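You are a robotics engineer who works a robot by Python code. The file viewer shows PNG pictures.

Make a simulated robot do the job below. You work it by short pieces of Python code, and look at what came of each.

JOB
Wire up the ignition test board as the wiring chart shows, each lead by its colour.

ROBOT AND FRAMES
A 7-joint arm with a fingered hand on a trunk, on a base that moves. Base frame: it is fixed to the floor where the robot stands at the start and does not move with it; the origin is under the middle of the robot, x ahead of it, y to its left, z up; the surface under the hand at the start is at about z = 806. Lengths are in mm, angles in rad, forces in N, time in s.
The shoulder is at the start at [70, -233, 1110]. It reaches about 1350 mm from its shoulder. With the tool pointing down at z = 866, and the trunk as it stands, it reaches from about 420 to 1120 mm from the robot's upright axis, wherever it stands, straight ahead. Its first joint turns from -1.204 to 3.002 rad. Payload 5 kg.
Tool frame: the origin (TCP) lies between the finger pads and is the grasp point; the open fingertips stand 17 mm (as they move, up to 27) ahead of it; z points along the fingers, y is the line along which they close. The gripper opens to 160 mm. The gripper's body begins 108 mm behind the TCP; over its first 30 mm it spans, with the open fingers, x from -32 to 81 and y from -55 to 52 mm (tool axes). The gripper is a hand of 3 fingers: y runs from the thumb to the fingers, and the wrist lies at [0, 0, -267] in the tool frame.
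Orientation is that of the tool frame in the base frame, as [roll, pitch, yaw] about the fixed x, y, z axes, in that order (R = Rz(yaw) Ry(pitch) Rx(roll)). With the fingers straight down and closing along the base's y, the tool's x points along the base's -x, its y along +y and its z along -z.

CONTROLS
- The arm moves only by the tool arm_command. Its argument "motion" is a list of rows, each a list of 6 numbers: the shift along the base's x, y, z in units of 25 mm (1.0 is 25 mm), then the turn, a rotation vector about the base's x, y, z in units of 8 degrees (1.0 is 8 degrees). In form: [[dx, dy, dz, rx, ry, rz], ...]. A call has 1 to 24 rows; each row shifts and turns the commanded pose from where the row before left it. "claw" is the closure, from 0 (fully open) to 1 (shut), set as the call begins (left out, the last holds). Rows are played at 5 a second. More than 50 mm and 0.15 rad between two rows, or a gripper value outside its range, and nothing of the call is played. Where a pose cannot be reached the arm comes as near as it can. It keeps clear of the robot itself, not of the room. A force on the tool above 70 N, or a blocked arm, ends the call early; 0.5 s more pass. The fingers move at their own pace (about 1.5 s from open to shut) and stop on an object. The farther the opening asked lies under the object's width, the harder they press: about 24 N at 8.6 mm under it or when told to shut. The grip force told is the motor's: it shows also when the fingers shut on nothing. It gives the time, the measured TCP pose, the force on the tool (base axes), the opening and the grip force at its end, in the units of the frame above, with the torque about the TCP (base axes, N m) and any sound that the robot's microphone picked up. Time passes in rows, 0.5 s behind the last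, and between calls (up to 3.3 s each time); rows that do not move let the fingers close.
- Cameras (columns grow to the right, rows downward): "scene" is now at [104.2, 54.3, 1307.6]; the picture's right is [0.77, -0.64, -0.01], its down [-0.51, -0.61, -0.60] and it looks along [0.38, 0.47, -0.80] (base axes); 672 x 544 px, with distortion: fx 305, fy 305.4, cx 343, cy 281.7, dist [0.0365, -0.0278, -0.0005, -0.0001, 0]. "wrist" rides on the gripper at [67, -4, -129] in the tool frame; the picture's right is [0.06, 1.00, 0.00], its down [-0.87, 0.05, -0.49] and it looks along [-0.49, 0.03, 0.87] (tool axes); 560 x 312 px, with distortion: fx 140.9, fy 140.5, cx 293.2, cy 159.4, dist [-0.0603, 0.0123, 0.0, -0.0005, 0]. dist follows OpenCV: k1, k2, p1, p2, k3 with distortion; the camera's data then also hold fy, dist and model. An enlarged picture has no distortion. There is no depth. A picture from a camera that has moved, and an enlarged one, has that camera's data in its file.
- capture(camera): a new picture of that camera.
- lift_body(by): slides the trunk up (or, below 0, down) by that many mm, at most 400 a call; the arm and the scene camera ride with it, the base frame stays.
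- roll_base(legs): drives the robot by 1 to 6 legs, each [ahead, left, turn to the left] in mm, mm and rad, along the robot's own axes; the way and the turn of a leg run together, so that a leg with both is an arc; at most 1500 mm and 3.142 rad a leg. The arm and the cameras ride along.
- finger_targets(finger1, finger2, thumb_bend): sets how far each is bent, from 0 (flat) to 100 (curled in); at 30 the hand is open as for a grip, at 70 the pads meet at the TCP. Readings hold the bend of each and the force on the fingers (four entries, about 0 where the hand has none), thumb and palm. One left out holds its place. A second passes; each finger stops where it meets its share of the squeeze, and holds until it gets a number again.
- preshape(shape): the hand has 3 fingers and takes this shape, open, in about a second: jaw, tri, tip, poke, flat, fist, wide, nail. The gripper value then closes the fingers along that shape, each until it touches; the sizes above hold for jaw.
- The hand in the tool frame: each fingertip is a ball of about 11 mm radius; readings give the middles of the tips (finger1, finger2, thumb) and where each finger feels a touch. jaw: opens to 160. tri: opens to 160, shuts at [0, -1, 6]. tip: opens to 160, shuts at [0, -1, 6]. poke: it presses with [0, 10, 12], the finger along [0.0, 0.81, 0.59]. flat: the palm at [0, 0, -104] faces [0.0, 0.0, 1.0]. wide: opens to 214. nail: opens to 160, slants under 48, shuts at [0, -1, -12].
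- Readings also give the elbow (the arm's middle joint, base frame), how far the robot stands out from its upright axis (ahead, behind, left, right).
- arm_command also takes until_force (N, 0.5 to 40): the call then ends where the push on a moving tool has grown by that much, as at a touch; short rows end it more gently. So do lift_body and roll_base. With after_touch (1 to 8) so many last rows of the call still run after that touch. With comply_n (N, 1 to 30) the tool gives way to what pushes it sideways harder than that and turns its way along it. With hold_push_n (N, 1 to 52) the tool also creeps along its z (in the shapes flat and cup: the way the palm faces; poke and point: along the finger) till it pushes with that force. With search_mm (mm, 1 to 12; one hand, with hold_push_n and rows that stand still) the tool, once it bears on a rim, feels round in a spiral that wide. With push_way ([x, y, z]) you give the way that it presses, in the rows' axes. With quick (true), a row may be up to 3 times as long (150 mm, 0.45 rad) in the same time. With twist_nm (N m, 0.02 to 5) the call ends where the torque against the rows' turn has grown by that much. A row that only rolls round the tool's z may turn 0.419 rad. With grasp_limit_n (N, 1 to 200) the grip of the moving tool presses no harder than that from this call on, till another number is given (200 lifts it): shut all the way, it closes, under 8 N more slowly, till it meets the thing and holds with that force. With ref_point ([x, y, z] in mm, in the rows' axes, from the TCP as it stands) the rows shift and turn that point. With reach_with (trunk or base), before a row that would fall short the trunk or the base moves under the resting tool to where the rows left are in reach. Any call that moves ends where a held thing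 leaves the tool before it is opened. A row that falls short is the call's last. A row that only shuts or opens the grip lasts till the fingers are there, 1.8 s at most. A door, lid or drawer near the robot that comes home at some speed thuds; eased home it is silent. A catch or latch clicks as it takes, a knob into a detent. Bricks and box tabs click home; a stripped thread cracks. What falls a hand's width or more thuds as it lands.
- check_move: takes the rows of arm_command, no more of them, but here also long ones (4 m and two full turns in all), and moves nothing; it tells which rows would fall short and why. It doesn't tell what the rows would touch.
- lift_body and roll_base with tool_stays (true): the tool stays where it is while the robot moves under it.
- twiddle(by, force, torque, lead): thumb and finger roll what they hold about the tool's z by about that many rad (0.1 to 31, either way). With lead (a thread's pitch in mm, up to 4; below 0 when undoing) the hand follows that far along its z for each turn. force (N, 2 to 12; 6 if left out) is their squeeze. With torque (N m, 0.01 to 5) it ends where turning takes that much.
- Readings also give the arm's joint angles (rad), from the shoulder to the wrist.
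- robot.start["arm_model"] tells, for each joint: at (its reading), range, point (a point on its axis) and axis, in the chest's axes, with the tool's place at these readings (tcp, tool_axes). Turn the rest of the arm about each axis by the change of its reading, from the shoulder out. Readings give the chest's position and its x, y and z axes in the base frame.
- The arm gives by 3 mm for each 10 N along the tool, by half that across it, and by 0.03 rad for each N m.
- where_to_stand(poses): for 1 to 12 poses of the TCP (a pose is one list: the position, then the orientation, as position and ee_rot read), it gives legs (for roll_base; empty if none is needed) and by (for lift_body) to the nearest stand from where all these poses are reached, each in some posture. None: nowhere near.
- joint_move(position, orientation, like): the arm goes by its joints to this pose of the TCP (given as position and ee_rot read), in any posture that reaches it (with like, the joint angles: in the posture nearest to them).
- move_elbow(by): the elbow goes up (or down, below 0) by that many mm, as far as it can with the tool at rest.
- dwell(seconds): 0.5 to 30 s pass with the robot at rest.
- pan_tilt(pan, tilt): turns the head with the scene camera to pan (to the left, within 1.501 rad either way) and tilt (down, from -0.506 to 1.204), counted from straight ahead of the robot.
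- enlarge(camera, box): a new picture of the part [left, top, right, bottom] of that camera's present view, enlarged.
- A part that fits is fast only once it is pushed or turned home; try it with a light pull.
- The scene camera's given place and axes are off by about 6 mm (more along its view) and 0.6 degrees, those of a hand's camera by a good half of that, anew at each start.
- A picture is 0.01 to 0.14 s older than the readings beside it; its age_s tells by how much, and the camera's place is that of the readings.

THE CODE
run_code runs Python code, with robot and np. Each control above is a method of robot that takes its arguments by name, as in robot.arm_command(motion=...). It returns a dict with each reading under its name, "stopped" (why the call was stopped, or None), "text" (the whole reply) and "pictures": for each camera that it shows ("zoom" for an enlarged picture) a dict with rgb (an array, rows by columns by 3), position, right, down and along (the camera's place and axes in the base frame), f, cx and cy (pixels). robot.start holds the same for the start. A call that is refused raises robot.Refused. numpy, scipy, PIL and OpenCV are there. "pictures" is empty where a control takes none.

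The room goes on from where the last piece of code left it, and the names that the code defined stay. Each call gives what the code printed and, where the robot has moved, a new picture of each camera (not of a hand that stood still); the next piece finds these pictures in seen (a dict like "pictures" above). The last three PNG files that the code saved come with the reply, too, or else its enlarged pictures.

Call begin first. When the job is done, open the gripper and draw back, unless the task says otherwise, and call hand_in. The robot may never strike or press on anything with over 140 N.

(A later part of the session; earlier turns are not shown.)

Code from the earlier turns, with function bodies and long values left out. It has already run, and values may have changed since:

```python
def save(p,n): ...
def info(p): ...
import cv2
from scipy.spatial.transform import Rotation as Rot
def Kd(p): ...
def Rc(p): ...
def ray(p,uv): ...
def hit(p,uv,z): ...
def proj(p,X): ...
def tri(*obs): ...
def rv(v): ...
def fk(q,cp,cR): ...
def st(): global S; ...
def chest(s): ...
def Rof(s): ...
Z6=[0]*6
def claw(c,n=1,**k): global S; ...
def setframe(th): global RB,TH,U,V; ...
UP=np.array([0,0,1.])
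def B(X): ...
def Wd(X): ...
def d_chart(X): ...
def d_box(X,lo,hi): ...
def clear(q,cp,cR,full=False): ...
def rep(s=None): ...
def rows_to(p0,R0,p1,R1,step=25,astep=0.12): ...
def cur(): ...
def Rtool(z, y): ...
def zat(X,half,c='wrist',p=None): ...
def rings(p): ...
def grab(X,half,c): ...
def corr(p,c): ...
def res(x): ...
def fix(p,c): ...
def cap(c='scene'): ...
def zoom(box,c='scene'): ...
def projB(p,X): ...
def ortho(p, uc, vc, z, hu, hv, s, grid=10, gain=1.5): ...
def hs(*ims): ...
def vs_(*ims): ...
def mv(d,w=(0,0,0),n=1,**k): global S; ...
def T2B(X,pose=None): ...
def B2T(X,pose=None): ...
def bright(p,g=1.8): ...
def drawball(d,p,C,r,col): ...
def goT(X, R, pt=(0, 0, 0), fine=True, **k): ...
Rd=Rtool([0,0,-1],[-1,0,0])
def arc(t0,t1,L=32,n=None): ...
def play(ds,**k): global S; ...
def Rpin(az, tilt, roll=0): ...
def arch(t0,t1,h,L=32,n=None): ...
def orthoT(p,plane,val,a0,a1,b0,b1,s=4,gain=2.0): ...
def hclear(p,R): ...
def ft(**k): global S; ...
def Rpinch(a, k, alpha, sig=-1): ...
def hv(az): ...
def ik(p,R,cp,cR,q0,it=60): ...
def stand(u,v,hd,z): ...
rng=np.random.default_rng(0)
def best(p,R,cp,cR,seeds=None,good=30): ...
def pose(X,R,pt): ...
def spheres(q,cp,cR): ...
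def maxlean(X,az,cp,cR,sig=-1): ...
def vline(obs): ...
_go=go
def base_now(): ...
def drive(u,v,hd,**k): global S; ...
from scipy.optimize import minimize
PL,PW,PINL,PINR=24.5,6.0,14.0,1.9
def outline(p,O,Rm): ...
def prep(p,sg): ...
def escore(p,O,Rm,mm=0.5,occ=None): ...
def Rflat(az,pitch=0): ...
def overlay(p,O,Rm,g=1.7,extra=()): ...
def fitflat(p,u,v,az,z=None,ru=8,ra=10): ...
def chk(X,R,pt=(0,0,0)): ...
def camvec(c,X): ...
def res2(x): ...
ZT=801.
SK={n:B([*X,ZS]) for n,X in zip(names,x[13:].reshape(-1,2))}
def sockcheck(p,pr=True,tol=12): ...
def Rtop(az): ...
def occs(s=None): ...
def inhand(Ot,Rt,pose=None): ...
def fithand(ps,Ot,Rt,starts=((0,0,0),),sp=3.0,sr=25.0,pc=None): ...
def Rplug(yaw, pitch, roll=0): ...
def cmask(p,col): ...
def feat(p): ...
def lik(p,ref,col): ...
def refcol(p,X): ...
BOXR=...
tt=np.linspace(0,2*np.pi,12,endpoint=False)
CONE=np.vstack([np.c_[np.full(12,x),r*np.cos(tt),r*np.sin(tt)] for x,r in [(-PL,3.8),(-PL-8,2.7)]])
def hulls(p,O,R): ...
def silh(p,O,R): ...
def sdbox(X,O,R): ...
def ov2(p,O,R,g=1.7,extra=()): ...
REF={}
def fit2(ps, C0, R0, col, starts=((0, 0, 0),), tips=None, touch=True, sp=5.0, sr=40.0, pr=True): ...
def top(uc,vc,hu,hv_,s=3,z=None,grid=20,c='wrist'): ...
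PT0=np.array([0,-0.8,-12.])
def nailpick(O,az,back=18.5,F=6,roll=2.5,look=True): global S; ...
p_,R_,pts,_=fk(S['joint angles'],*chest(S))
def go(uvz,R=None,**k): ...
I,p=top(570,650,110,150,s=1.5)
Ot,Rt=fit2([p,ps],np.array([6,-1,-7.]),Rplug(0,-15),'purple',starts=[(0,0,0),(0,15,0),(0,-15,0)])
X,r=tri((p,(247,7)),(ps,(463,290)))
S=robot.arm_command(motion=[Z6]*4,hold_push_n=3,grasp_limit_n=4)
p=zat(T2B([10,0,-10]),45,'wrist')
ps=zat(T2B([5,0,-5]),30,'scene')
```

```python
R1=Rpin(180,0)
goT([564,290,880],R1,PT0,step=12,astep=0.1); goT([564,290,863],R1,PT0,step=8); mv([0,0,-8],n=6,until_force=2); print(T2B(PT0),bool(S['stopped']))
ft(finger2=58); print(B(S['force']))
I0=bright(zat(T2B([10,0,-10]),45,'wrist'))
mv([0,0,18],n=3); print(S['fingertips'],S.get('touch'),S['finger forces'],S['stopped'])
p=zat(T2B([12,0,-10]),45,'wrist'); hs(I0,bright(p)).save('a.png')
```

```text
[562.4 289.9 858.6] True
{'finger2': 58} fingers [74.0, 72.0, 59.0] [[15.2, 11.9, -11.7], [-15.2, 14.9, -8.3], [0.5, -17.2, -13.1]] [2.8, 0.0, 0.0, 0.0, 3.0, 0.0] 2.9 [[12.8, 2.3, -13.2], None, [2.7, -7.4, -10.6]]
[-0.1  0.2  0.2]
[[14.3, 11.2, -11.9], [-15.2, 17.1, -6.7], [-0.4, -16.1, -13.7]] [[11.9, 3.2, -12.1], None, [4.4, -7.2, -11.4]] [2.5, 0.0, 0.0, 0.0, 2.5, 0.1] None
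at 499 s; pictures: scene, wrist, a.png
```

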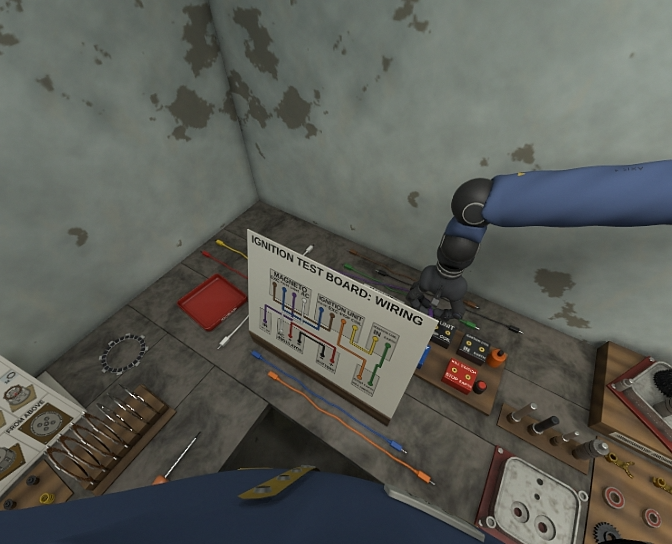

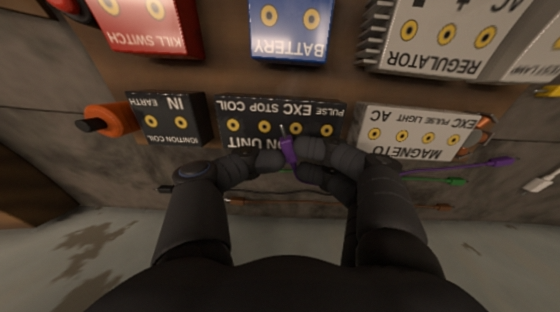

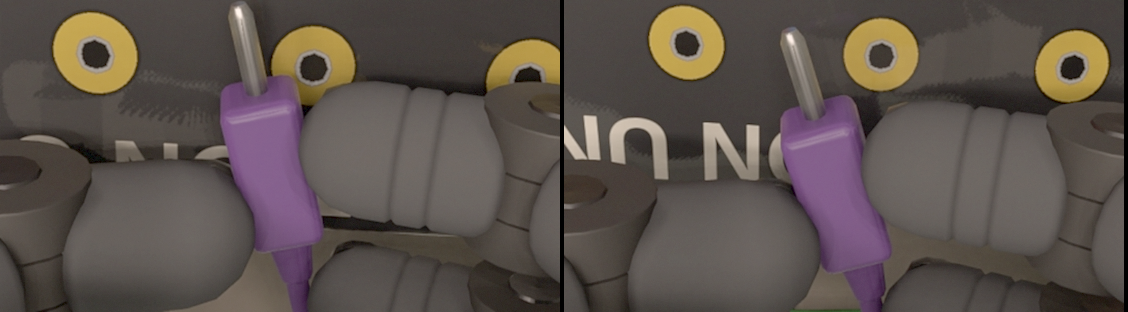

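```python
def path(wps,pt,step=2.5,astep=0.06,**k):
    # wps: list of (bench point, R) for tool point pt; relative to the present pose, in as few calls as possible
    global S
    p,R=cur(); rows=[]
    for X,R1 in wps:
        p1=Wd(X)-R1@pt; rows+=rows_to(p,R,p1,R1,step,astep); p,R=p1,R1
    for i in range(0,len(rows),24):
        S=robot.arm_command(motion=[[float(x) for x in r] for r in rows[i:i+24]],**k)
        if S['stopped']: print('STOPPED',S['stopped'][:70]); break
    return S
def touchinfo(): print(B(S['force']),S.get('touch'),S['finger forces'])
PIV=np.array([8,-2,-11.7]); TIP=np.array([33,-9,-12.]); AZP=165
goT([590,300,880],Rpin(AZP,0),TIP,step=12); goT([585,300,862],Rpin(AZP,30),TIP,step=8,astep=0.08); goT([578,300,836],Rpin(AZP,30),TIP,step=8)
mv([-10,0,0],n=8,until_force=1.2); print('tip at',T2B(TIP),bool(S['stopped'])); touchinfo()
P0_=T2B(PIV); L=26; t0=np.radians(30)
def wp(th,tilt,sl): t=np.radians(th); return (P0_+[L*(np.cos(t)-np.cos(t0)),0,L*(np.sin(t)-np.sin(t0))+sl],Rpin(AZP,tilt))
path([wp(37,30,1),wp(45,30,2),wp(52,29,3),wp(58,26,3.7)],PIV); touchinfo(); I0=bright(zat(T2B([8,0,-6]),45,'wrist'))
path([wp(63,18,4.2),wp(67,9,4.6),wp(71,0,5)],PIV); touchinfo(); I1=bright(zat(T2B([8,0,-6]),45,'wrist'))
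hs(I0,I1).save('a.png'); print(T2B(PIV))
```

```text
tip at [569.7 299.2 835.2] True
[ 0.3  0.  -0.7] [[11.9, 3.2, -11.3], None, [4.5, -7.0, -10.0]] [2.1, 0.2, 0.0, 0.0, 2.5, 0.0]
[ 0.3 -0.8  0.5] [[9.1, 3.7, -3.1], None, [5.9, -7.3, -2.6]] [2.2, 0.0, 0.1, 0.0, 2.5, 0.1]
[ 0.8  0.6 -0.4] [[9.1, 4.0, -3.3], None, [5.7, -8.0, -3.3]] [2.3, 0.1, 0.0, 0.0, 2.0, 0.1]
[578.6 299.1 864.5]
at 511 s; pictures: scene, wrist, a.png
```

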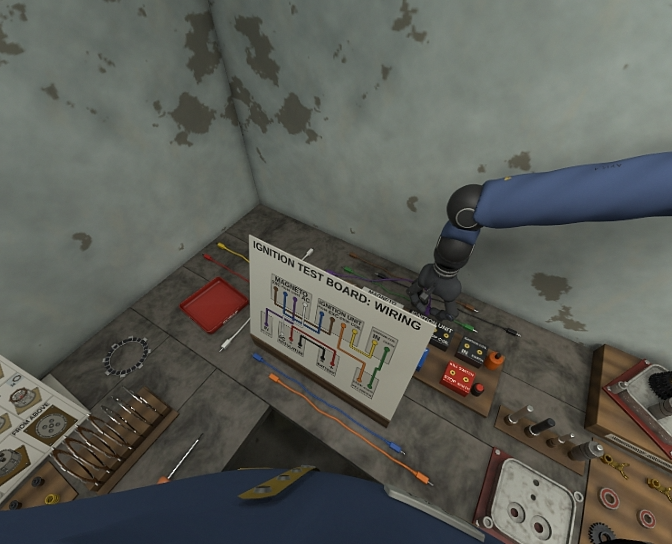

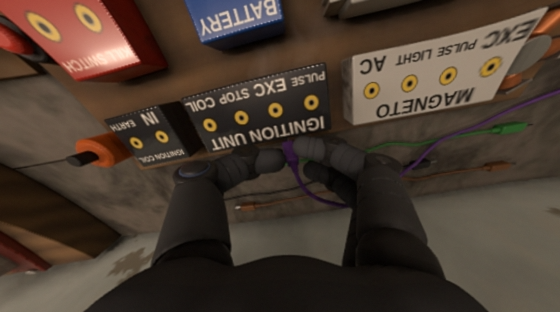

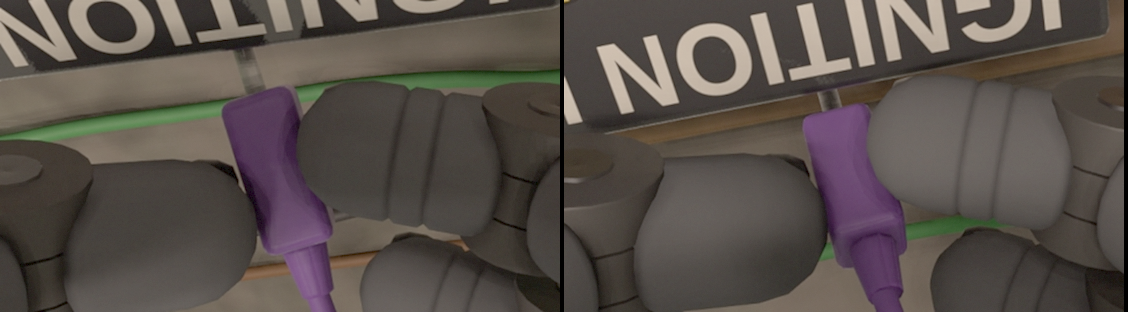

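```python
mv([-6,0,1.5],n=3); touchinfo(); mv([4,0,0],n=2); mv([0,0,30],n=5); touchinfo(); print(S['fingertips'])
p=zat(T2B([5,0,0]),45,'wrist')
Ot,Rt=fit2(p,np.array([5,-1,0.]),Rplug(-15,70),'purple',starts=[(0,0,0),(0,10,0),(0,-10,0),(15,0,0),(-15,0,0)]); hs(bright(p),ov2(p,*inhand(Ot,Rt))).save('a.png')
```

```text
[-0.6  0.8 -1.4] None [0.0, 0.0, 0.0, 0.0, 0.1, 0.0]
[-0.1  0.  -0.1] None [0.1, 0.1, 0.0, 0.1, 0.0, 0.1]
[[14.6, 8.8, -11.8], [-14.8, 31.7, 4.1], [0.7, -15.1, -13.5]]
fit -6.8 O [ 2.7  6.  13.8] axis [-0.39, -0.01, 0.92] alpha 23 tip [-2.7  5.8 26.8] [(-7, 25), (-7, 23), (-7, 23), (-7, 25), (-7, 23)]
at 515 s; pictures: scene, wrist, a.png
```

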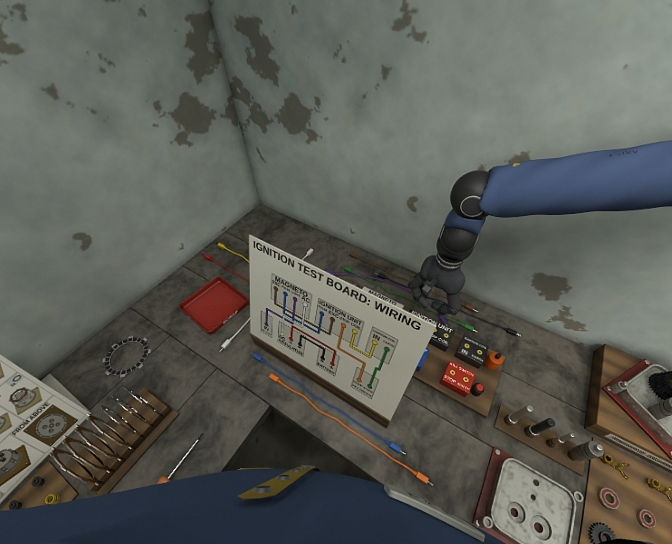

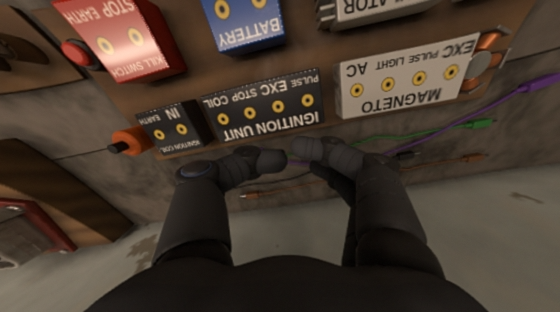

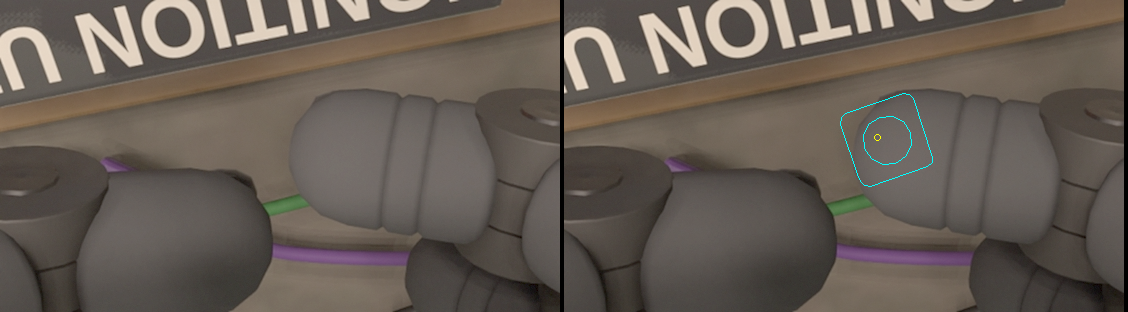

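```python
claw(0.5,2); mv([10,0,50],n=4); go([620,330,1000],Rd,step=20,astep=0.12); rep()
I,p=top(630,330,100,150,s=2.5); I2,p2=top(600,600,130,130,s=2.0); hs(I,I2).save('a.png')
```

```text
t 521.7 uvz [620.6 328.8 996.7] F [-1.  -0.1  0.7] w 80.0 g 0.0 stop None q [1.901, 0.508, -2.159, 1.955, -1.077, 0.11, 0.173] elb [ 606.6  -50.6 1554. ] {'wall': (53, 'hand')}
at 522 s; pictures: scene, wrist, a.png
```

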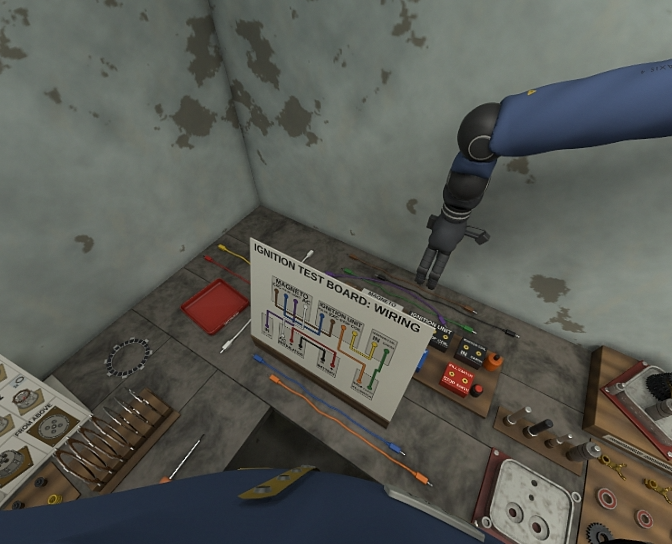

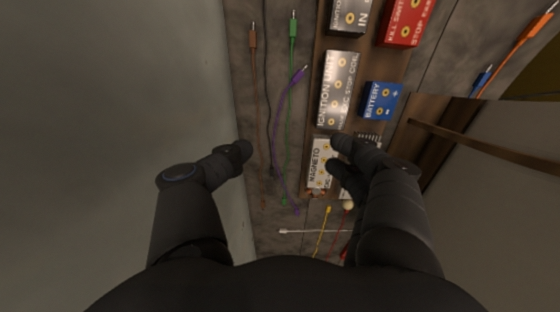

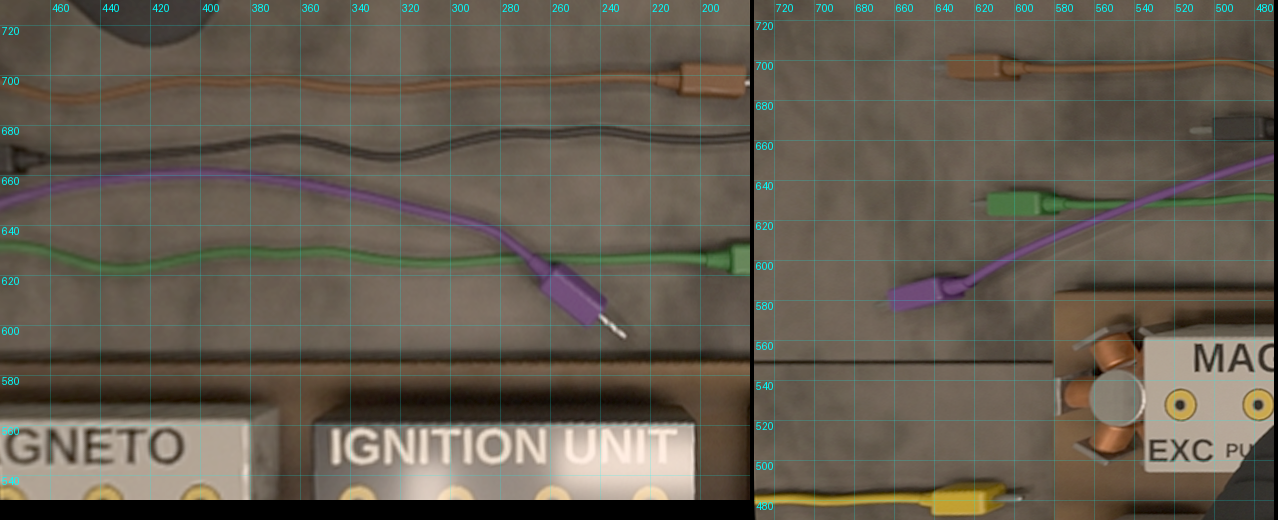

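```python
O,az,sc=fitflat(p2,578,662,102); print(O,az,sc)
claw(0.84,2)
def flippick(O,az,back=12,F=6,azh=None):
    global S
    R=Rpin(az+180 if azh is None else azh,0); G=O-hv(az)*back; G[2]=ZT+10.5
    goT(G+[0,0,45],R,PT0,step=20)
    p=zat(O-hv(az)*8,45,'wrist'); O,az,sc=fitflat(p,O[0],O[1],az,ru=6); print('plug',O,round(az,1),round(sc)); globals()['IMP']=overlay(p,O,Rflat(az))
    G=O-hv(az)*back; G[2]=ZT+10.5
    goT(G+[0,0,8],R,PT0,step=8); mv([0,0,-13],n=8,until_force=2); e=T2B(PT0)-G; print('down',e,bool(S['stopped']))
    if e[2]>2.8: raise Exception('stopped high')
    S=robot.arm_command(motion=[Z6]*4,claw=1.0,grasp_limit_n=F,hold_push_n=3); print('shut',S['width'],S.get('touch'),S['finger forces'])
    mv([0,0,24],n=3); print('up',S['width'],S['stopped'])
goT([580,640,930],Rd,PT0,step=25)
flippick(O,az)
goT([545,710,836],Rpin(-85,0),PT0,step=10); goT([560,795,830],Rpin(-100,0),PT0,step=10); rep()
mv([0,0,-24],n=12,until_force=2); claw(0.8,2); mv([0,0,50],n=4); goT([560,700,920],Rd,PT0)
I,p=top(570,720,110,130,s=2.5); hs(I,IMP).save('a.png')
```

```text
[580.3 655.6 807. ] 103.62406906743566 32.162986784885994
plug [581.  656.2 807. ] 103.7 73
down [-0.2  0.2  0.6] True
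shut 6.7 [[15.1, 7.4, -8.9], [-11.9, 8.3, -8.1], [0.6, -6.6, -12.8]] [4.0, 4.4, 0.1, 0.0, 6.1, 0.0]
up 6.7 None
t 542.5 uvz [559.7 795.3 818.9] F [-0.3  0.5 -0.5] w 6.8 g 6.5 stop None q [1.468, -0.368, -2.091, 0.798, -1.154, 0.248, 0.201] elb [ 461.6  406.6 1342.5] {'wall': (111, 'hand'), 'chart': (113, 'fore'), 'top': (46, 'hand')}
at 551 s; pictures: scene, wrist, a.png
```

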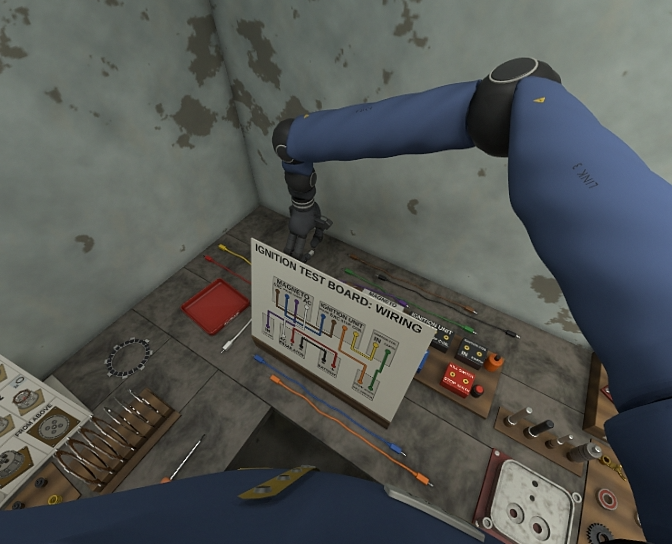

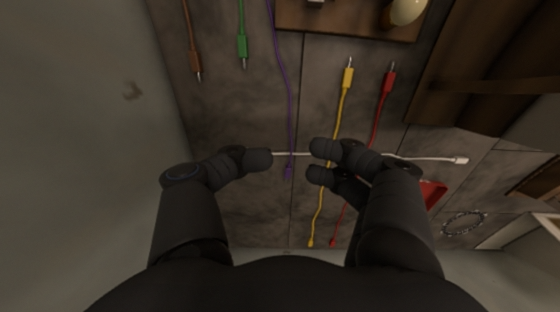

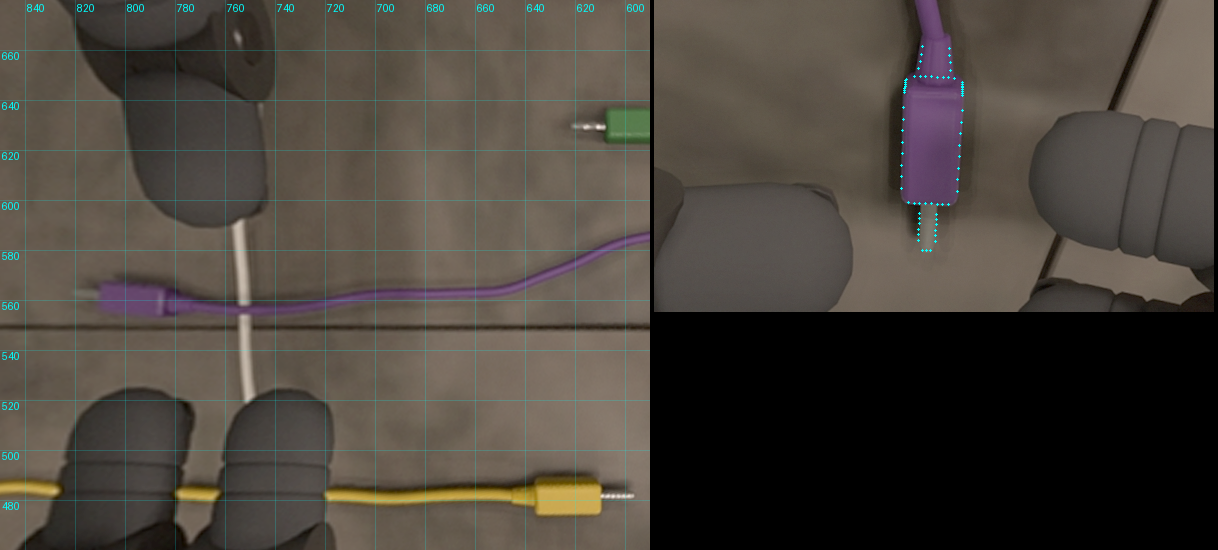

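```python
goT([562,700,880],Rpin(0,0),PT0,step=20); R=Rpin(78,0,1); goT([562,700,850],R,PT0,step=20); rep()
claw(0.86,2)
goT([562,700,818],R,PT0,step=8); mv([0,0,-12],n=8,until_force=2); print(T2B(PT0))
I0=bright(zat(T2B([0,0,-5]),45,'wrist'))
S=robot.arm_command(motion=[Z6]*4,claw=1.0,grasp_limit_n=6,hold_push_n=3); print('shut',S['width'],S['fingertips'],S.get('touch'),S['finger forces'])
I1=bright(zat(T2B([0,0,-5]),45,'wrist'))
mv([0,0,32],n=4); print('up',S['width'],S.get('touch'),S['finger forces'],S['stopped'])
I2=bright(zat(T2B([0,0,-5]),60,'wrist')); hs(I1,I2).save('a.png')
```

```text
t 558.4 uvz [563.2 699.3 838.9] F [ 0.2 -0.1  0.2] w 32.3 g 0.1 stop None q [1.677, -0.197, -2.231, 1.271, -0.942, 0.267, -2.621] elb [ 528.4  333.8 1430.5] {'wall': (111, 'hand'), 'top': (66, 'hand')}
[562.6 699.3 811.1]
shut 0.0 [[14.4, 4.3, -10.3], [-14.3, 2.9, -9.9], [-0.6, -11.0, -12.8]] [[15.5, 4.1, -1.6], None, [0.4, -9.9, -2.4]] [0.6, 0.2, 0.0, 0.0, 1.0, 0.1]
up 0.0 None [0.0, 0.0, 0.1, 0.0, 0.1, 0.1] None
at 568 s; pictures: scene, wrist, a.png
```

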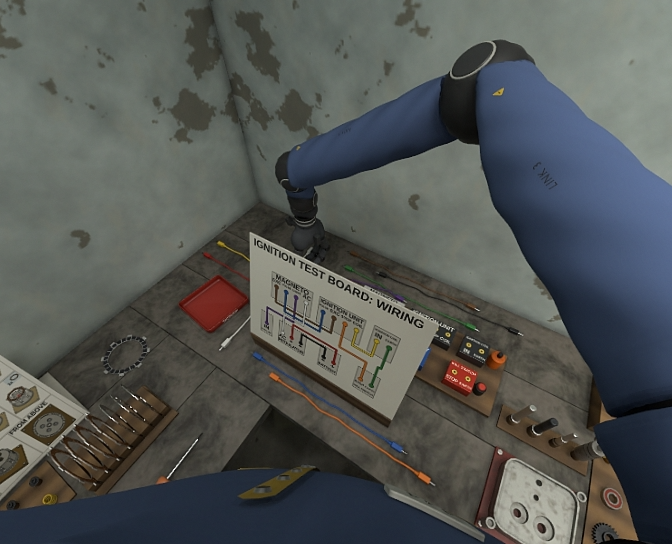

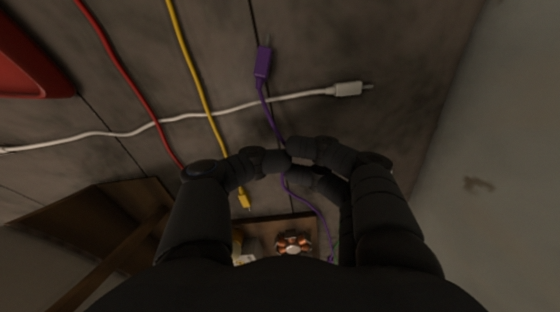

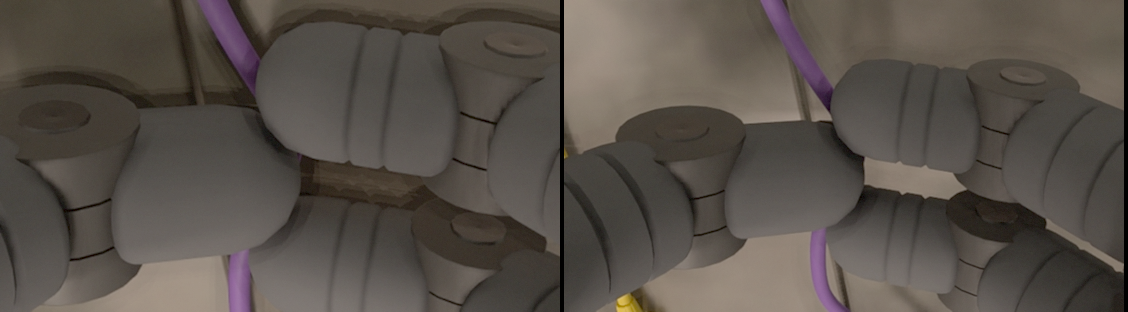

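```python
goT([570,690,950],R,PT0,step=10); st(); print(S['fingertips'],S.get('touch'),S['finger forces'])
p=zat(T2B([20,0,20]),80,'wrist'); ps=zat(T2B([20,0,30]),50,'scene'); hs(bright(p),bright(ps,1.3)).save('a.png')
```

```text
[[14.4, 4.3, -10.3], [-14.3, 2.9, -9.9], [-0.2, -9.8, -13.1]] None [0.0, 0.0, 0.0, 0.0, 0.1, 0.0]
at 572 s; pictures: scene, wrist, a.png
```

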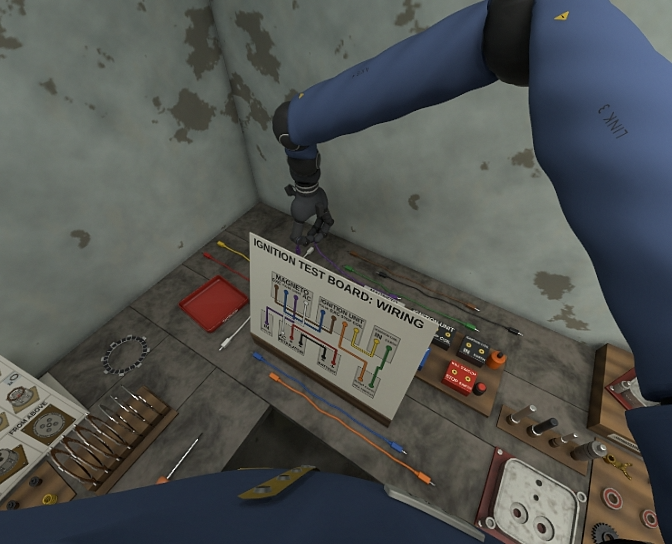

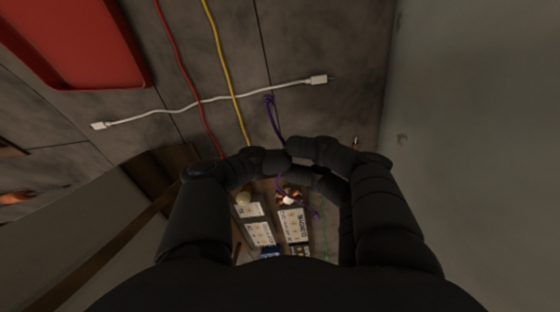

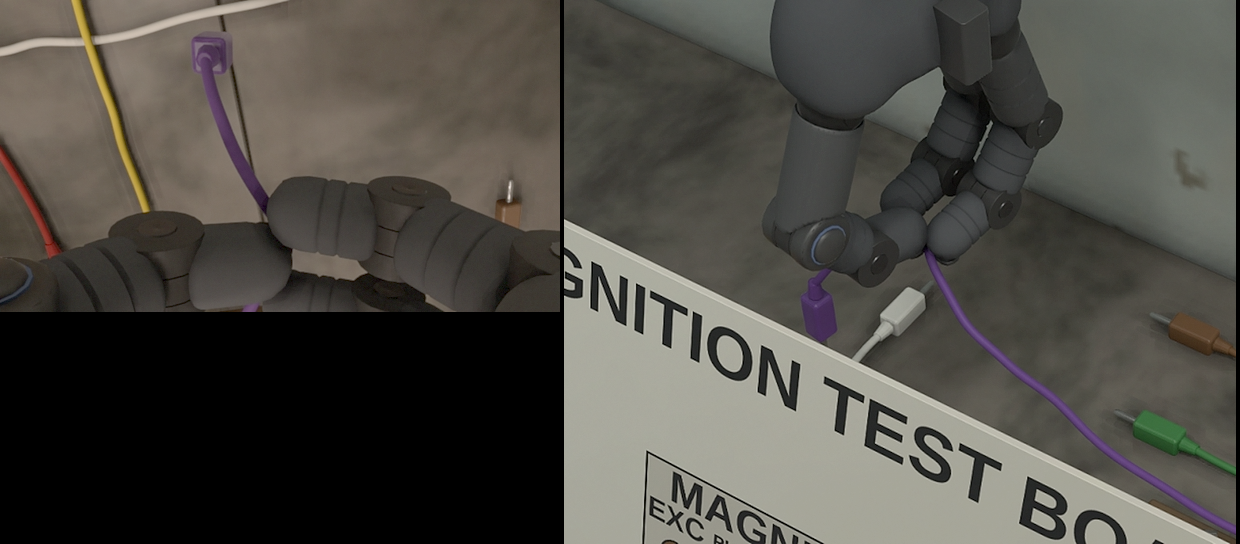

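```python
goT([600,600,1100],Rpin(30,0),PT0,step=15,astep=0.08); goT([600,560,1220],Rpin(-90,0),PT0,step=15,astep=0.1); S=robot.dwell(seconds=1.5); rep()
p=zat(T2B([20,0,20]),80,'wrist'); ps=zat(T2B([0,0,160]),130,'scene'); hs(bright(p),bright(ps,1.3)).save('a.png')
```

```text
t 584.0 uvz [ 599.1  560.6 1208.9] F [-0.6  0.5 -0.1] w 0.0 g 6.0 stop None q [2.093, 0.148, -1.97, 1.625, -1.232, 0.496, 0.243] elb [ 544.9  136.7 1671.1] {'wall': (75, 'hand')}
at 585 s; pictures: scene, wrist, a.png
```

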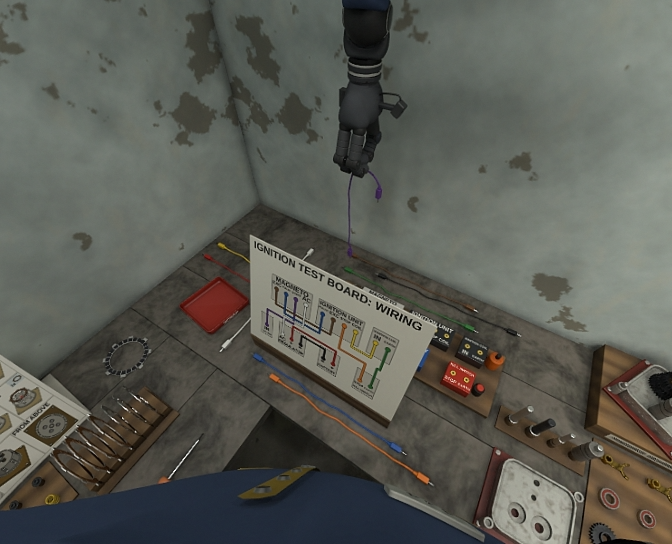

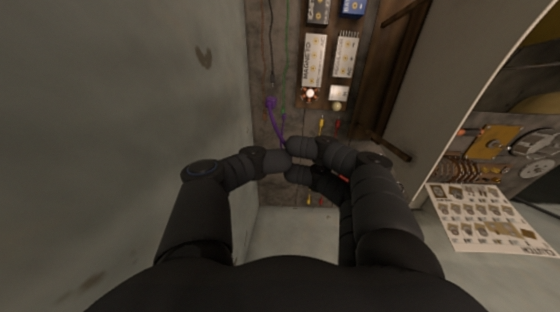

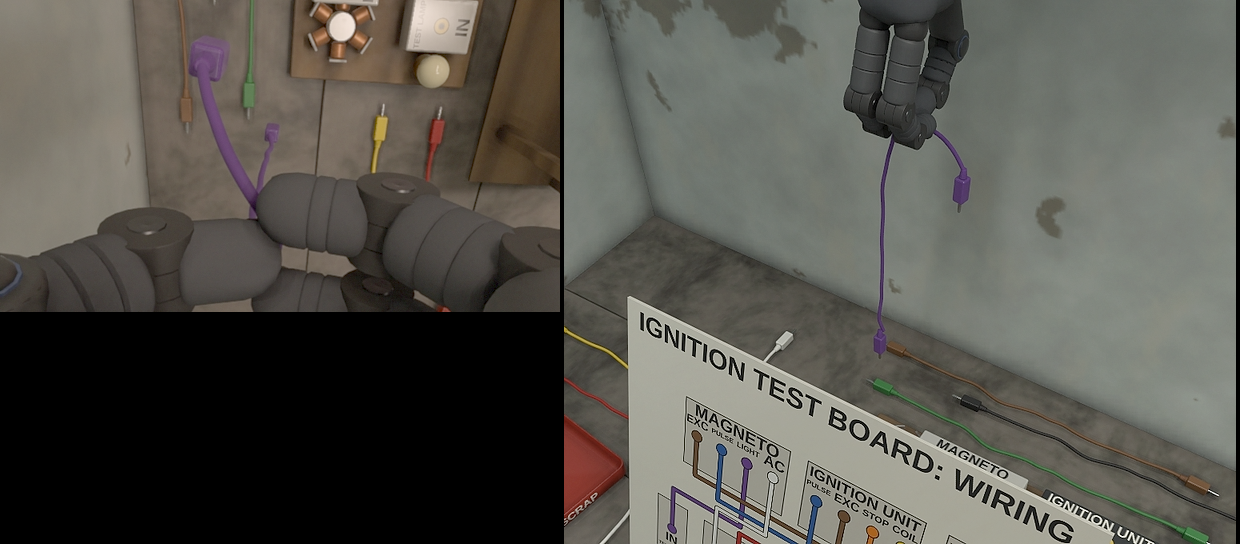

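```python
X,r=tri((p,(211,61)),(ps,(961-564,191))); print('near',B(X)-T2B(PT0),r)
X,r=tri((p,(272,133)),(ps,(880-564,343))); print('far',B(X)-T2B(PT0),r)
goT([600,560,1220],Rpin(-90,30),PT0,step=15,astep=0.06); S=robot.dwell(seconds=2); rep()
C=T2B(PT0)+[15,-35,-65]
p=zat(C,50,'wrist'); ps=zat(C,35,'scene'); hs(bright(p),bright(ps,1.3)).save('a.png')
```

```text
near [ 26.6 -44.1 -74.2] [0.4 0.4]
far [   4.8   35.6 -302.4] [8.5 8.5]
t 593.0 uvz [ 600.5  567.  1209.8] F [-0.5  0.2 -0.2] w 0.0 g 6.6 stop None q [1.962, 0.483, -1.845, 1.906, -0.853, 0.161, 0.307] elb [ 594.3  -36.6 1586.6] {'wall': (75, 'hand')}
at 593 s; pictures: scene, wrist, a.png
```

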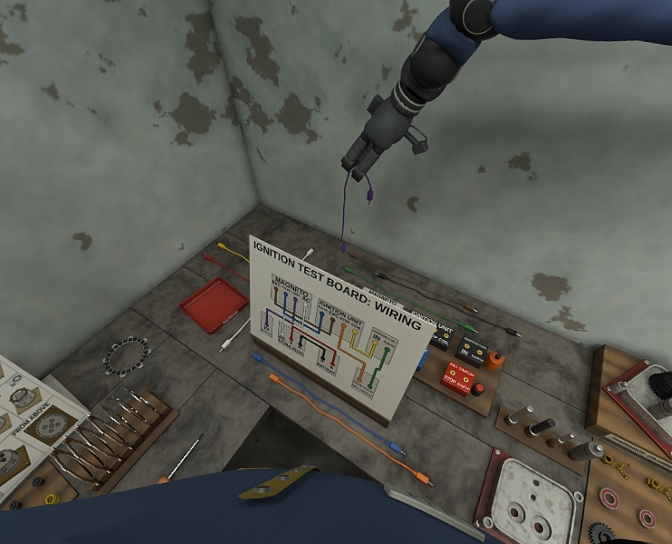

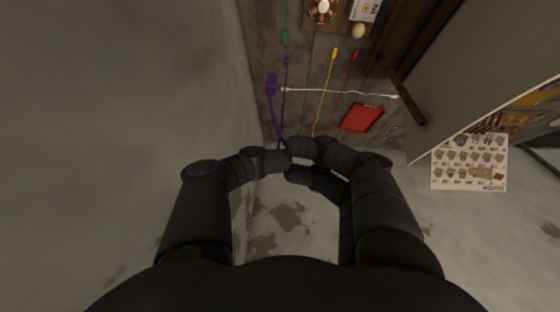

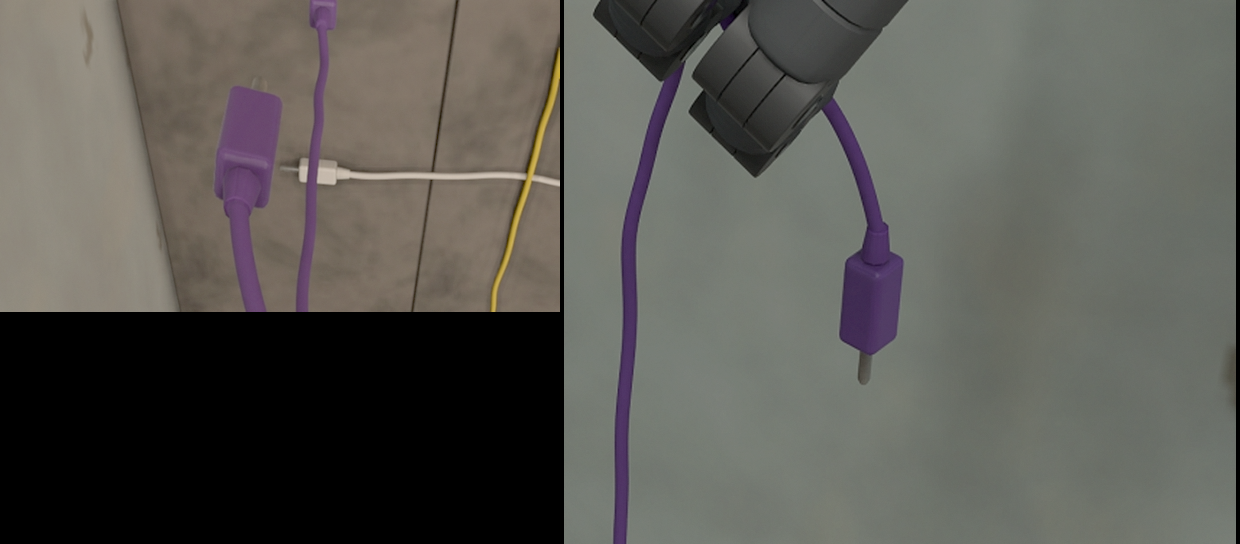

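```python
def Rhang(yaw): b=hv(yaw); return np.array([-UP,b,np.cross(-UP,b)]).T
def fit3(ps,C0,col,yaws=(0,30,60),sp=(8,8,8),sr=10.,tips=None,pr=True,occ=True,R0=None):
    ps=ps if isinstance(ps,list) else [ps]; Ls=[]; sp=np.array(sp,float)
    for p in ps:
        if (col,p['cam']) not in REF: REF[col,p['cam']]=refcol(p,C0)
        L=lik(p,REF[col,p['cam']],col).astype(np.float32); m=np.zeros(L.shape,np.uint8)
        ppm=p['f']/((Wd(C0)-p['position'])@np.array(p['along']))
        if occ:
            for o in occs():
                c=projB(p,o[:3])[0]; cv2.circle(m,(int(c[0]),int(c[1])),int(o[3]*p['f']/((Wd(o[:3])-p['position'])@np.array(p['along']))),1,-1)
        L=np.where(m>0,np.maximum(L,-0.03),L); Ls.append(L/ppm**2)
    def mk(x): R=rv(np.radians([x[3]*3,x[4]*3,0]))@Rhang(x[5]*8); return C0+x[:3]+R[:,0]*PL/2,R
    def f(x):
        O_,R_=mk(x); s=0.5*((x[:3]/sp)**2).sum()+0.5*((x[3:5]*3/sr)**2).sum()
        for i,(p,L) in enumerate(zip(ps,Ls)):
            s-=float((L*silh(p,O_,R_)).sum())
            if tips and tips[i] is not None: s+=2*np.sum(((projB(p,O_+R_[:,0]*(PINL-1))[0]-tips[i])/3)**2)
        return s
    res=[]
    for y0 in yaws:
        x=np.r_[0,0,0,0,0,y0/8.]
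        for mm in (4.0,2.0,1.0,0.7):
            r=minimize(f,x,method='Nelder-Mead',options=dict(initial_simplex=np.r_[[x],x+np.eye(6)*mm*rng.choice([-1,1],6)],xatol=0.05,fatol=0.05,maxfev=400)); x=r.x
        res.append((r.fun,x))
    s,x=min(res,key=lambda r:r[0]); O_,R_=mk(x); a=R_[:,0]
    if pr: print('fit',round(-s),'tip',O_+a*PINL,'lean',np.degrees(a[:2]),'yaw',round(x[5]*8%90),[(round(-r[0]),(mk(r[1])[0]+mk(r[1])[1][:,0]*PINL).round(1).tolist()) for r in res])
    return O_,R_
X,r=tri((p,(249,147)),(ps,(871-564,301))); C=B(X); print(C,r,B(tri((p,(258,80)),(ps,(864-564,383)))[0]))
REF['purple','scene']=refcol(ps,C); REF['purple','wrist']=refcol(p,C)
O,Rm=fit3([p,ps],C,'purple'); hs(ov2(p,O,Rm),ov2(ps,O,Rm,1.3)).save('a.png')
fit3(p,C+[1,2,3],'purple'); fit3(p,C+[1,2,0],'purple',sp=(8,8,0.5));
HT=O+Rm[:,0]*PINL-T2B(PT0); print(HT)
```

```text
[ 625.8  536.4 1135.1] [0. 0.] [ 626.6  536.6 1108.4]
fit 638 tip [ 626.4  535.9 1109.4] lean [ 0.7 -0.9] yaw 80 [(637, [626.5, 536.5, 1109.3]), (637, [626.0, 536.0, 1109.6]), (638, [626.4, 535.9, 1109.4])]
fit 306 tip [ 627.   540.3 1097.4] lean [-1.7 -7.7] yaw 79 [(306, [627.0, 540.3, 1097.4]), (299, [626.5, 538.1, 1103.7]), (292, [626.0, 536.7, 1106.9])]
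fit 293 tip [ 626.1  535.9 1108.4] lean [-0.1 -2.9] yaw 79 [(293, [626.1, 535.8, 1108.4]), (293, [626.1, 535.9, 1108.4]), (293, [626.0, 535.6, 1108.5])]
[  25.2  -25.  -110.7]
at 593 s; pictures: a.png
```

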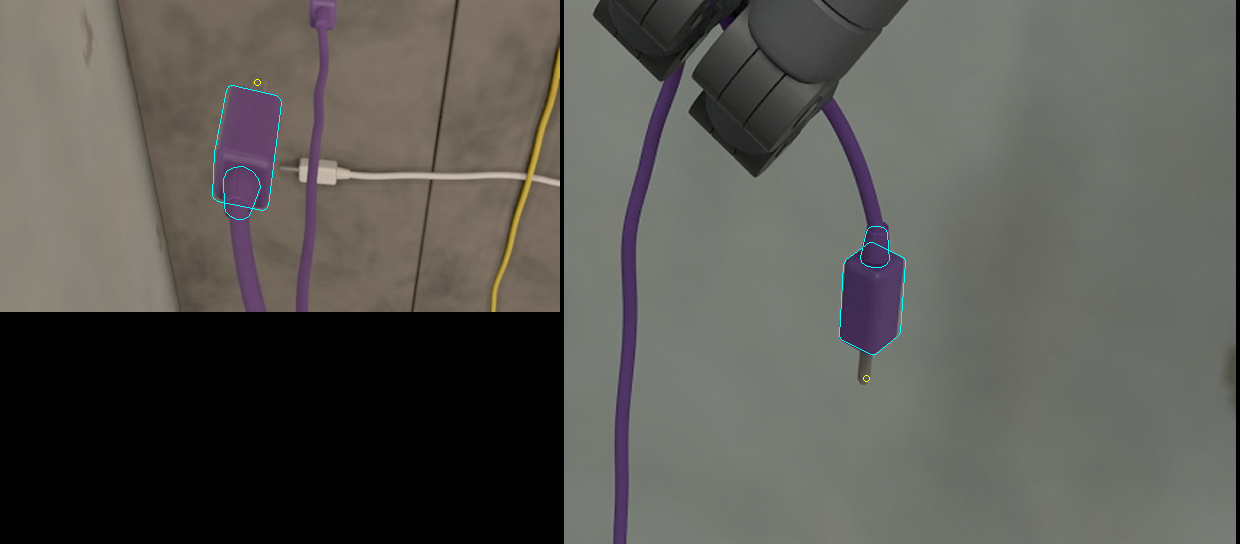

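```python
def setmodel(pl,pw,rr,r0=3.6,r1=2.6,cl=8.5):
    global PL,PW,BOXR,CONE
    PL,PW=pl,pw; Q=np.array([[x,y,z] for x in (-PL+rr,-rr) for y in (-PW+rr,PW-rr) for z in (-PW+rr,PW-rr)])
    BOXR=np.vstack([Q+rr*np.sign(Q-[-12,0,0])*np.array(e)/np.linalg.norm(e) for e in [(1,0,0),(0,1,0),(0,0,1),(1,1,0),(1,0,1),(0,1,1),(1,1,1)]])
    CONE=np.vstack([np.c_[np.full(12,x),r*np.cos(tt),r*np.sin(tt)] for x,r in [(-PL,r0),(-PL-cl,r1)]])
for m in [(24,5.9,1.5),(24,5.8,1.8),(24,5.6,1.5),(23.5,5.7,1.8),(24,5.75,1.2)]:
    setmodel(*m); print(m); fit3([p,ps],C,'purple',yaws=(80,)); fit3(p,C+[1,2,3],'purple',yaws=(80,),sr=3)
```

```text
(24, 5.9, 1.5)
fit 661 tip [ 625.6  535.9 1109.6] lean [-0.7 -1.1] yaw 78 [(661, [625.6, 535.9, 1109.6])]
fit 303 tip [ 626.   536.8 1105.8] lean [-1.  -3.9] yaw 79 [(303, [626.0, 536.8, 1105.8])]
(24, 5.8, 1.8)
fit 672 tip [ 625.6  535.8 1109.6] lean [-0.8 -1.5] yaw 78 [(672, [625.6, 535.8, 1109.6])]
fit 306 tip [ 625.8  535.1 1108.2] lean [-0.7 -4.3] yaw 79 [(306, [625.8, 535.1, 1108.2])]
(24, 5.6, 1.5)
fit 681 tip [ 625.6  536.2 1109.4] lean [-0.8 -0.9] yaw 80 [(681, [625.6, 536.2, 1109.4])]
fit 309 tip [ 625.6  534.7 1108.8] lean [-0.8 -4.2] yaw 79 [(309, [625.6, 534.7, 1108.8])]
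(23.5, 5.7, 1.8)
fit 670 tip [ 625.5  535.9 1109.5] lean [-1.1 -1.6] yaw 79 [(670, [625.5, 535.9, 1109.5])]
fit 307 tip [ 625.4  533.6 1110.6] lean [-0.8 -4.7] yaw 79 [(307, [625.4, 533.6, 1110.6])]
(24, 5.75, 1.2)
fit 670 tip [ 625.7  535.8 1109.6] lean [-0.5 -1.3] yaw 78 [(670, [625.7, 535.8, 1109.6])]
fit 306 tip [ 626.   536.4 1106.4] lean [-0.8 -4. ] yaw 79 [(306, [626.0, 536.4, 1106.4])]
at 593 s; pictures: none, as the robot has not moved
```

```python
setmodel(24,5.7,1.6)
RH=Rpin(-65,30)
goT([590,720,1200],RH,PT0,step=12,astep=0.06); S=robot.dwell(seconds=1.5)
goT([580,720,1150],RH,PT0,step=6); goT([555,670,1110],RH,PT0,step=6); goT([490,590,1040],RH,PT0,step=8)
HT=rv(np.radians([0,0,25]))@HT; print(HT)
goT(SK['LAMP']+[0,0,25]-HT,RH,PT0,step=8); S=robot.dwell(seconds=2); rep()
def seehang(col,tip0,sz=3.0,pr=True):
    p=zat(tip0+[0,0,15],45,'wrist'); O,Rm=fit3(p,tip0+[0,0,26],col,sp=(8,8,sz),sr=2.5,pr=pr); return p,O,Rm,O+Rm[:,0]*PINL
p,O,Rm,tip=seehang('purple',T2B(PT0)+HT); so=sockcheck(p)
I,_=top(540,680,130,130,s=1.5); hs(ov2(p,O,Rm,extra=[SK['LAMP']]),I).save('a.png')
```

```text
[  33.4  -12.  -110.7]
t 621.5 uvz [413.2 530.5 973.7] F [ 0.1  0.6 -0.8] w 0.0 g 6.4 stop None q [1.7, 0.428, -2.025, 2.107, -0.641, -0.082, -0.068] elb [ 628.2    6.6 1461.2] {'wall': (50, 'upper'), 'chart': (30, 'hand')}
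fit 317 tip [449.7 510.7 874.5] lean [ 0.4 -2.6] yaw 80 [(317, [449.7, 510.7, 874.5]), (317, [449.6, 511.2, 873.0]), (317, [449.6, 510.9, 874.0])]
{'LAMP': [0.2, -0.8]}
at 622 s; pictures: scene, wrist, a.png
```

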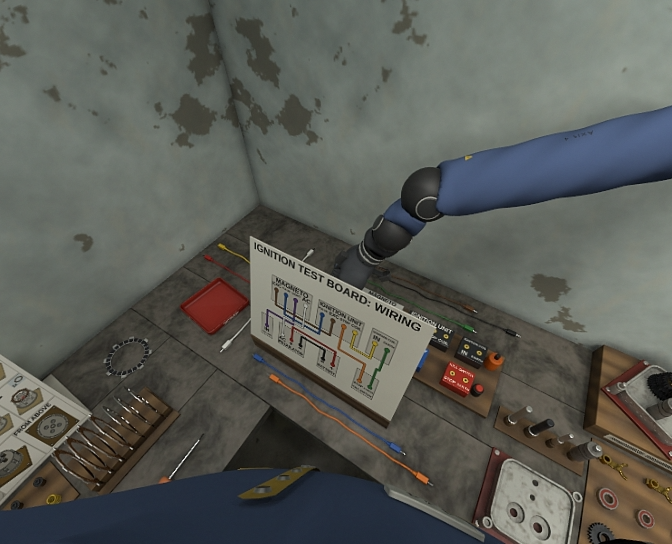

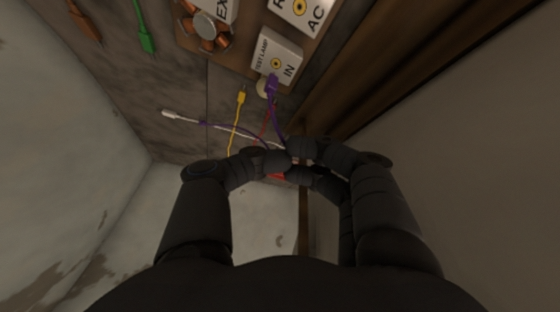

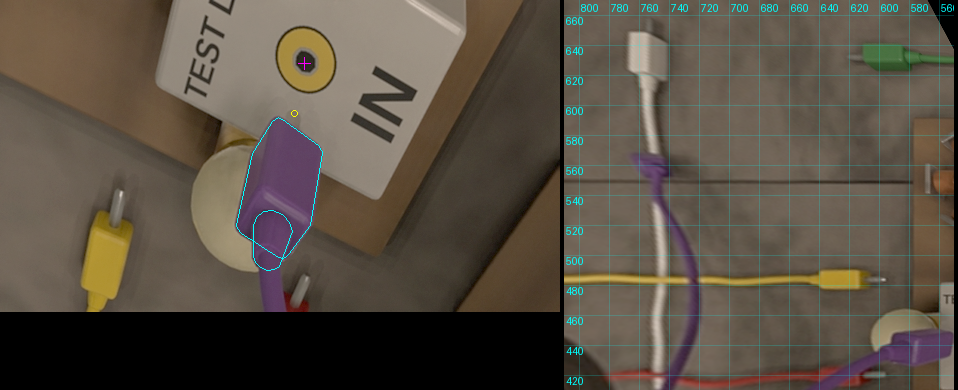

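```python
def aim(name,col,tip,h,sz=1.5,wait=1.0):
    global S
    tg=SK[name]+SOFF.get(name,np.zeros(3)); a=T2B(PT0); mv(tg+[0,0,h]-tip,n=max(2,int(np.linalg.norm(tg+[0,0,h]-tip)/4))); S=robot.dwell(seconds=wait)
    p,O,Rm,tip=seehang(col,tip+T2B(PT0)-a,sz,pr=False); so=sockcheck(p,False,5)
    if so: SOFF[name]=np.r_[so.get(name,np.mean(list(so.values()),0)),0]
    print('err',tip-SK[name]-SOFF.get(name,0),'lean',np.degrees(Rm[:2,0]),list(so)); return p,O,Rm,tip
SOFF={'LAMP':np.r_[so['LAMP'],0]}
p,O,Rm,tip=aim('LAMP','purple',tip,10); p,O,Rm,tip=aim('LAMP','purple',tip,4); I0=ov2(p,O,Rm,extra=[SK['LAMP']+SOFF['LAMP']])
e=SK['LAMP']+SOFF['LAMP']-tip; mv([e[0],e[1],0]); S=robot.dwell(seconds=1); mv([0,0,-16],n=8); S=robot.dwell(seconds=1)
p=zat(SK['LAMP']+[0,0,10],45,'wrist'); O,Rm=fit3(p,SK['LAMP']+[0,0,18],'purple',sp=(5,5,6),sr=15)
hs(I0,ov2(p,O,Rm)).save('a.png')
```

```text
err [-1.3  0.2 10.6] lean [-0.5 -1.8] ['LAMP']
err [2.  0.9 2.4] lean [-0.3 -2.6] []
fit 354 tip [448.5 512.8 845.3] lean [-19.4  -1.5] yaw 73 [(343, [449.0, 514.4, 840.4]), (353, [448.5, 512.8, 845.1]), (354, [448.5, 512.8, 845.3])]
at 631 s; pictures: scene, wrist, a.png
```

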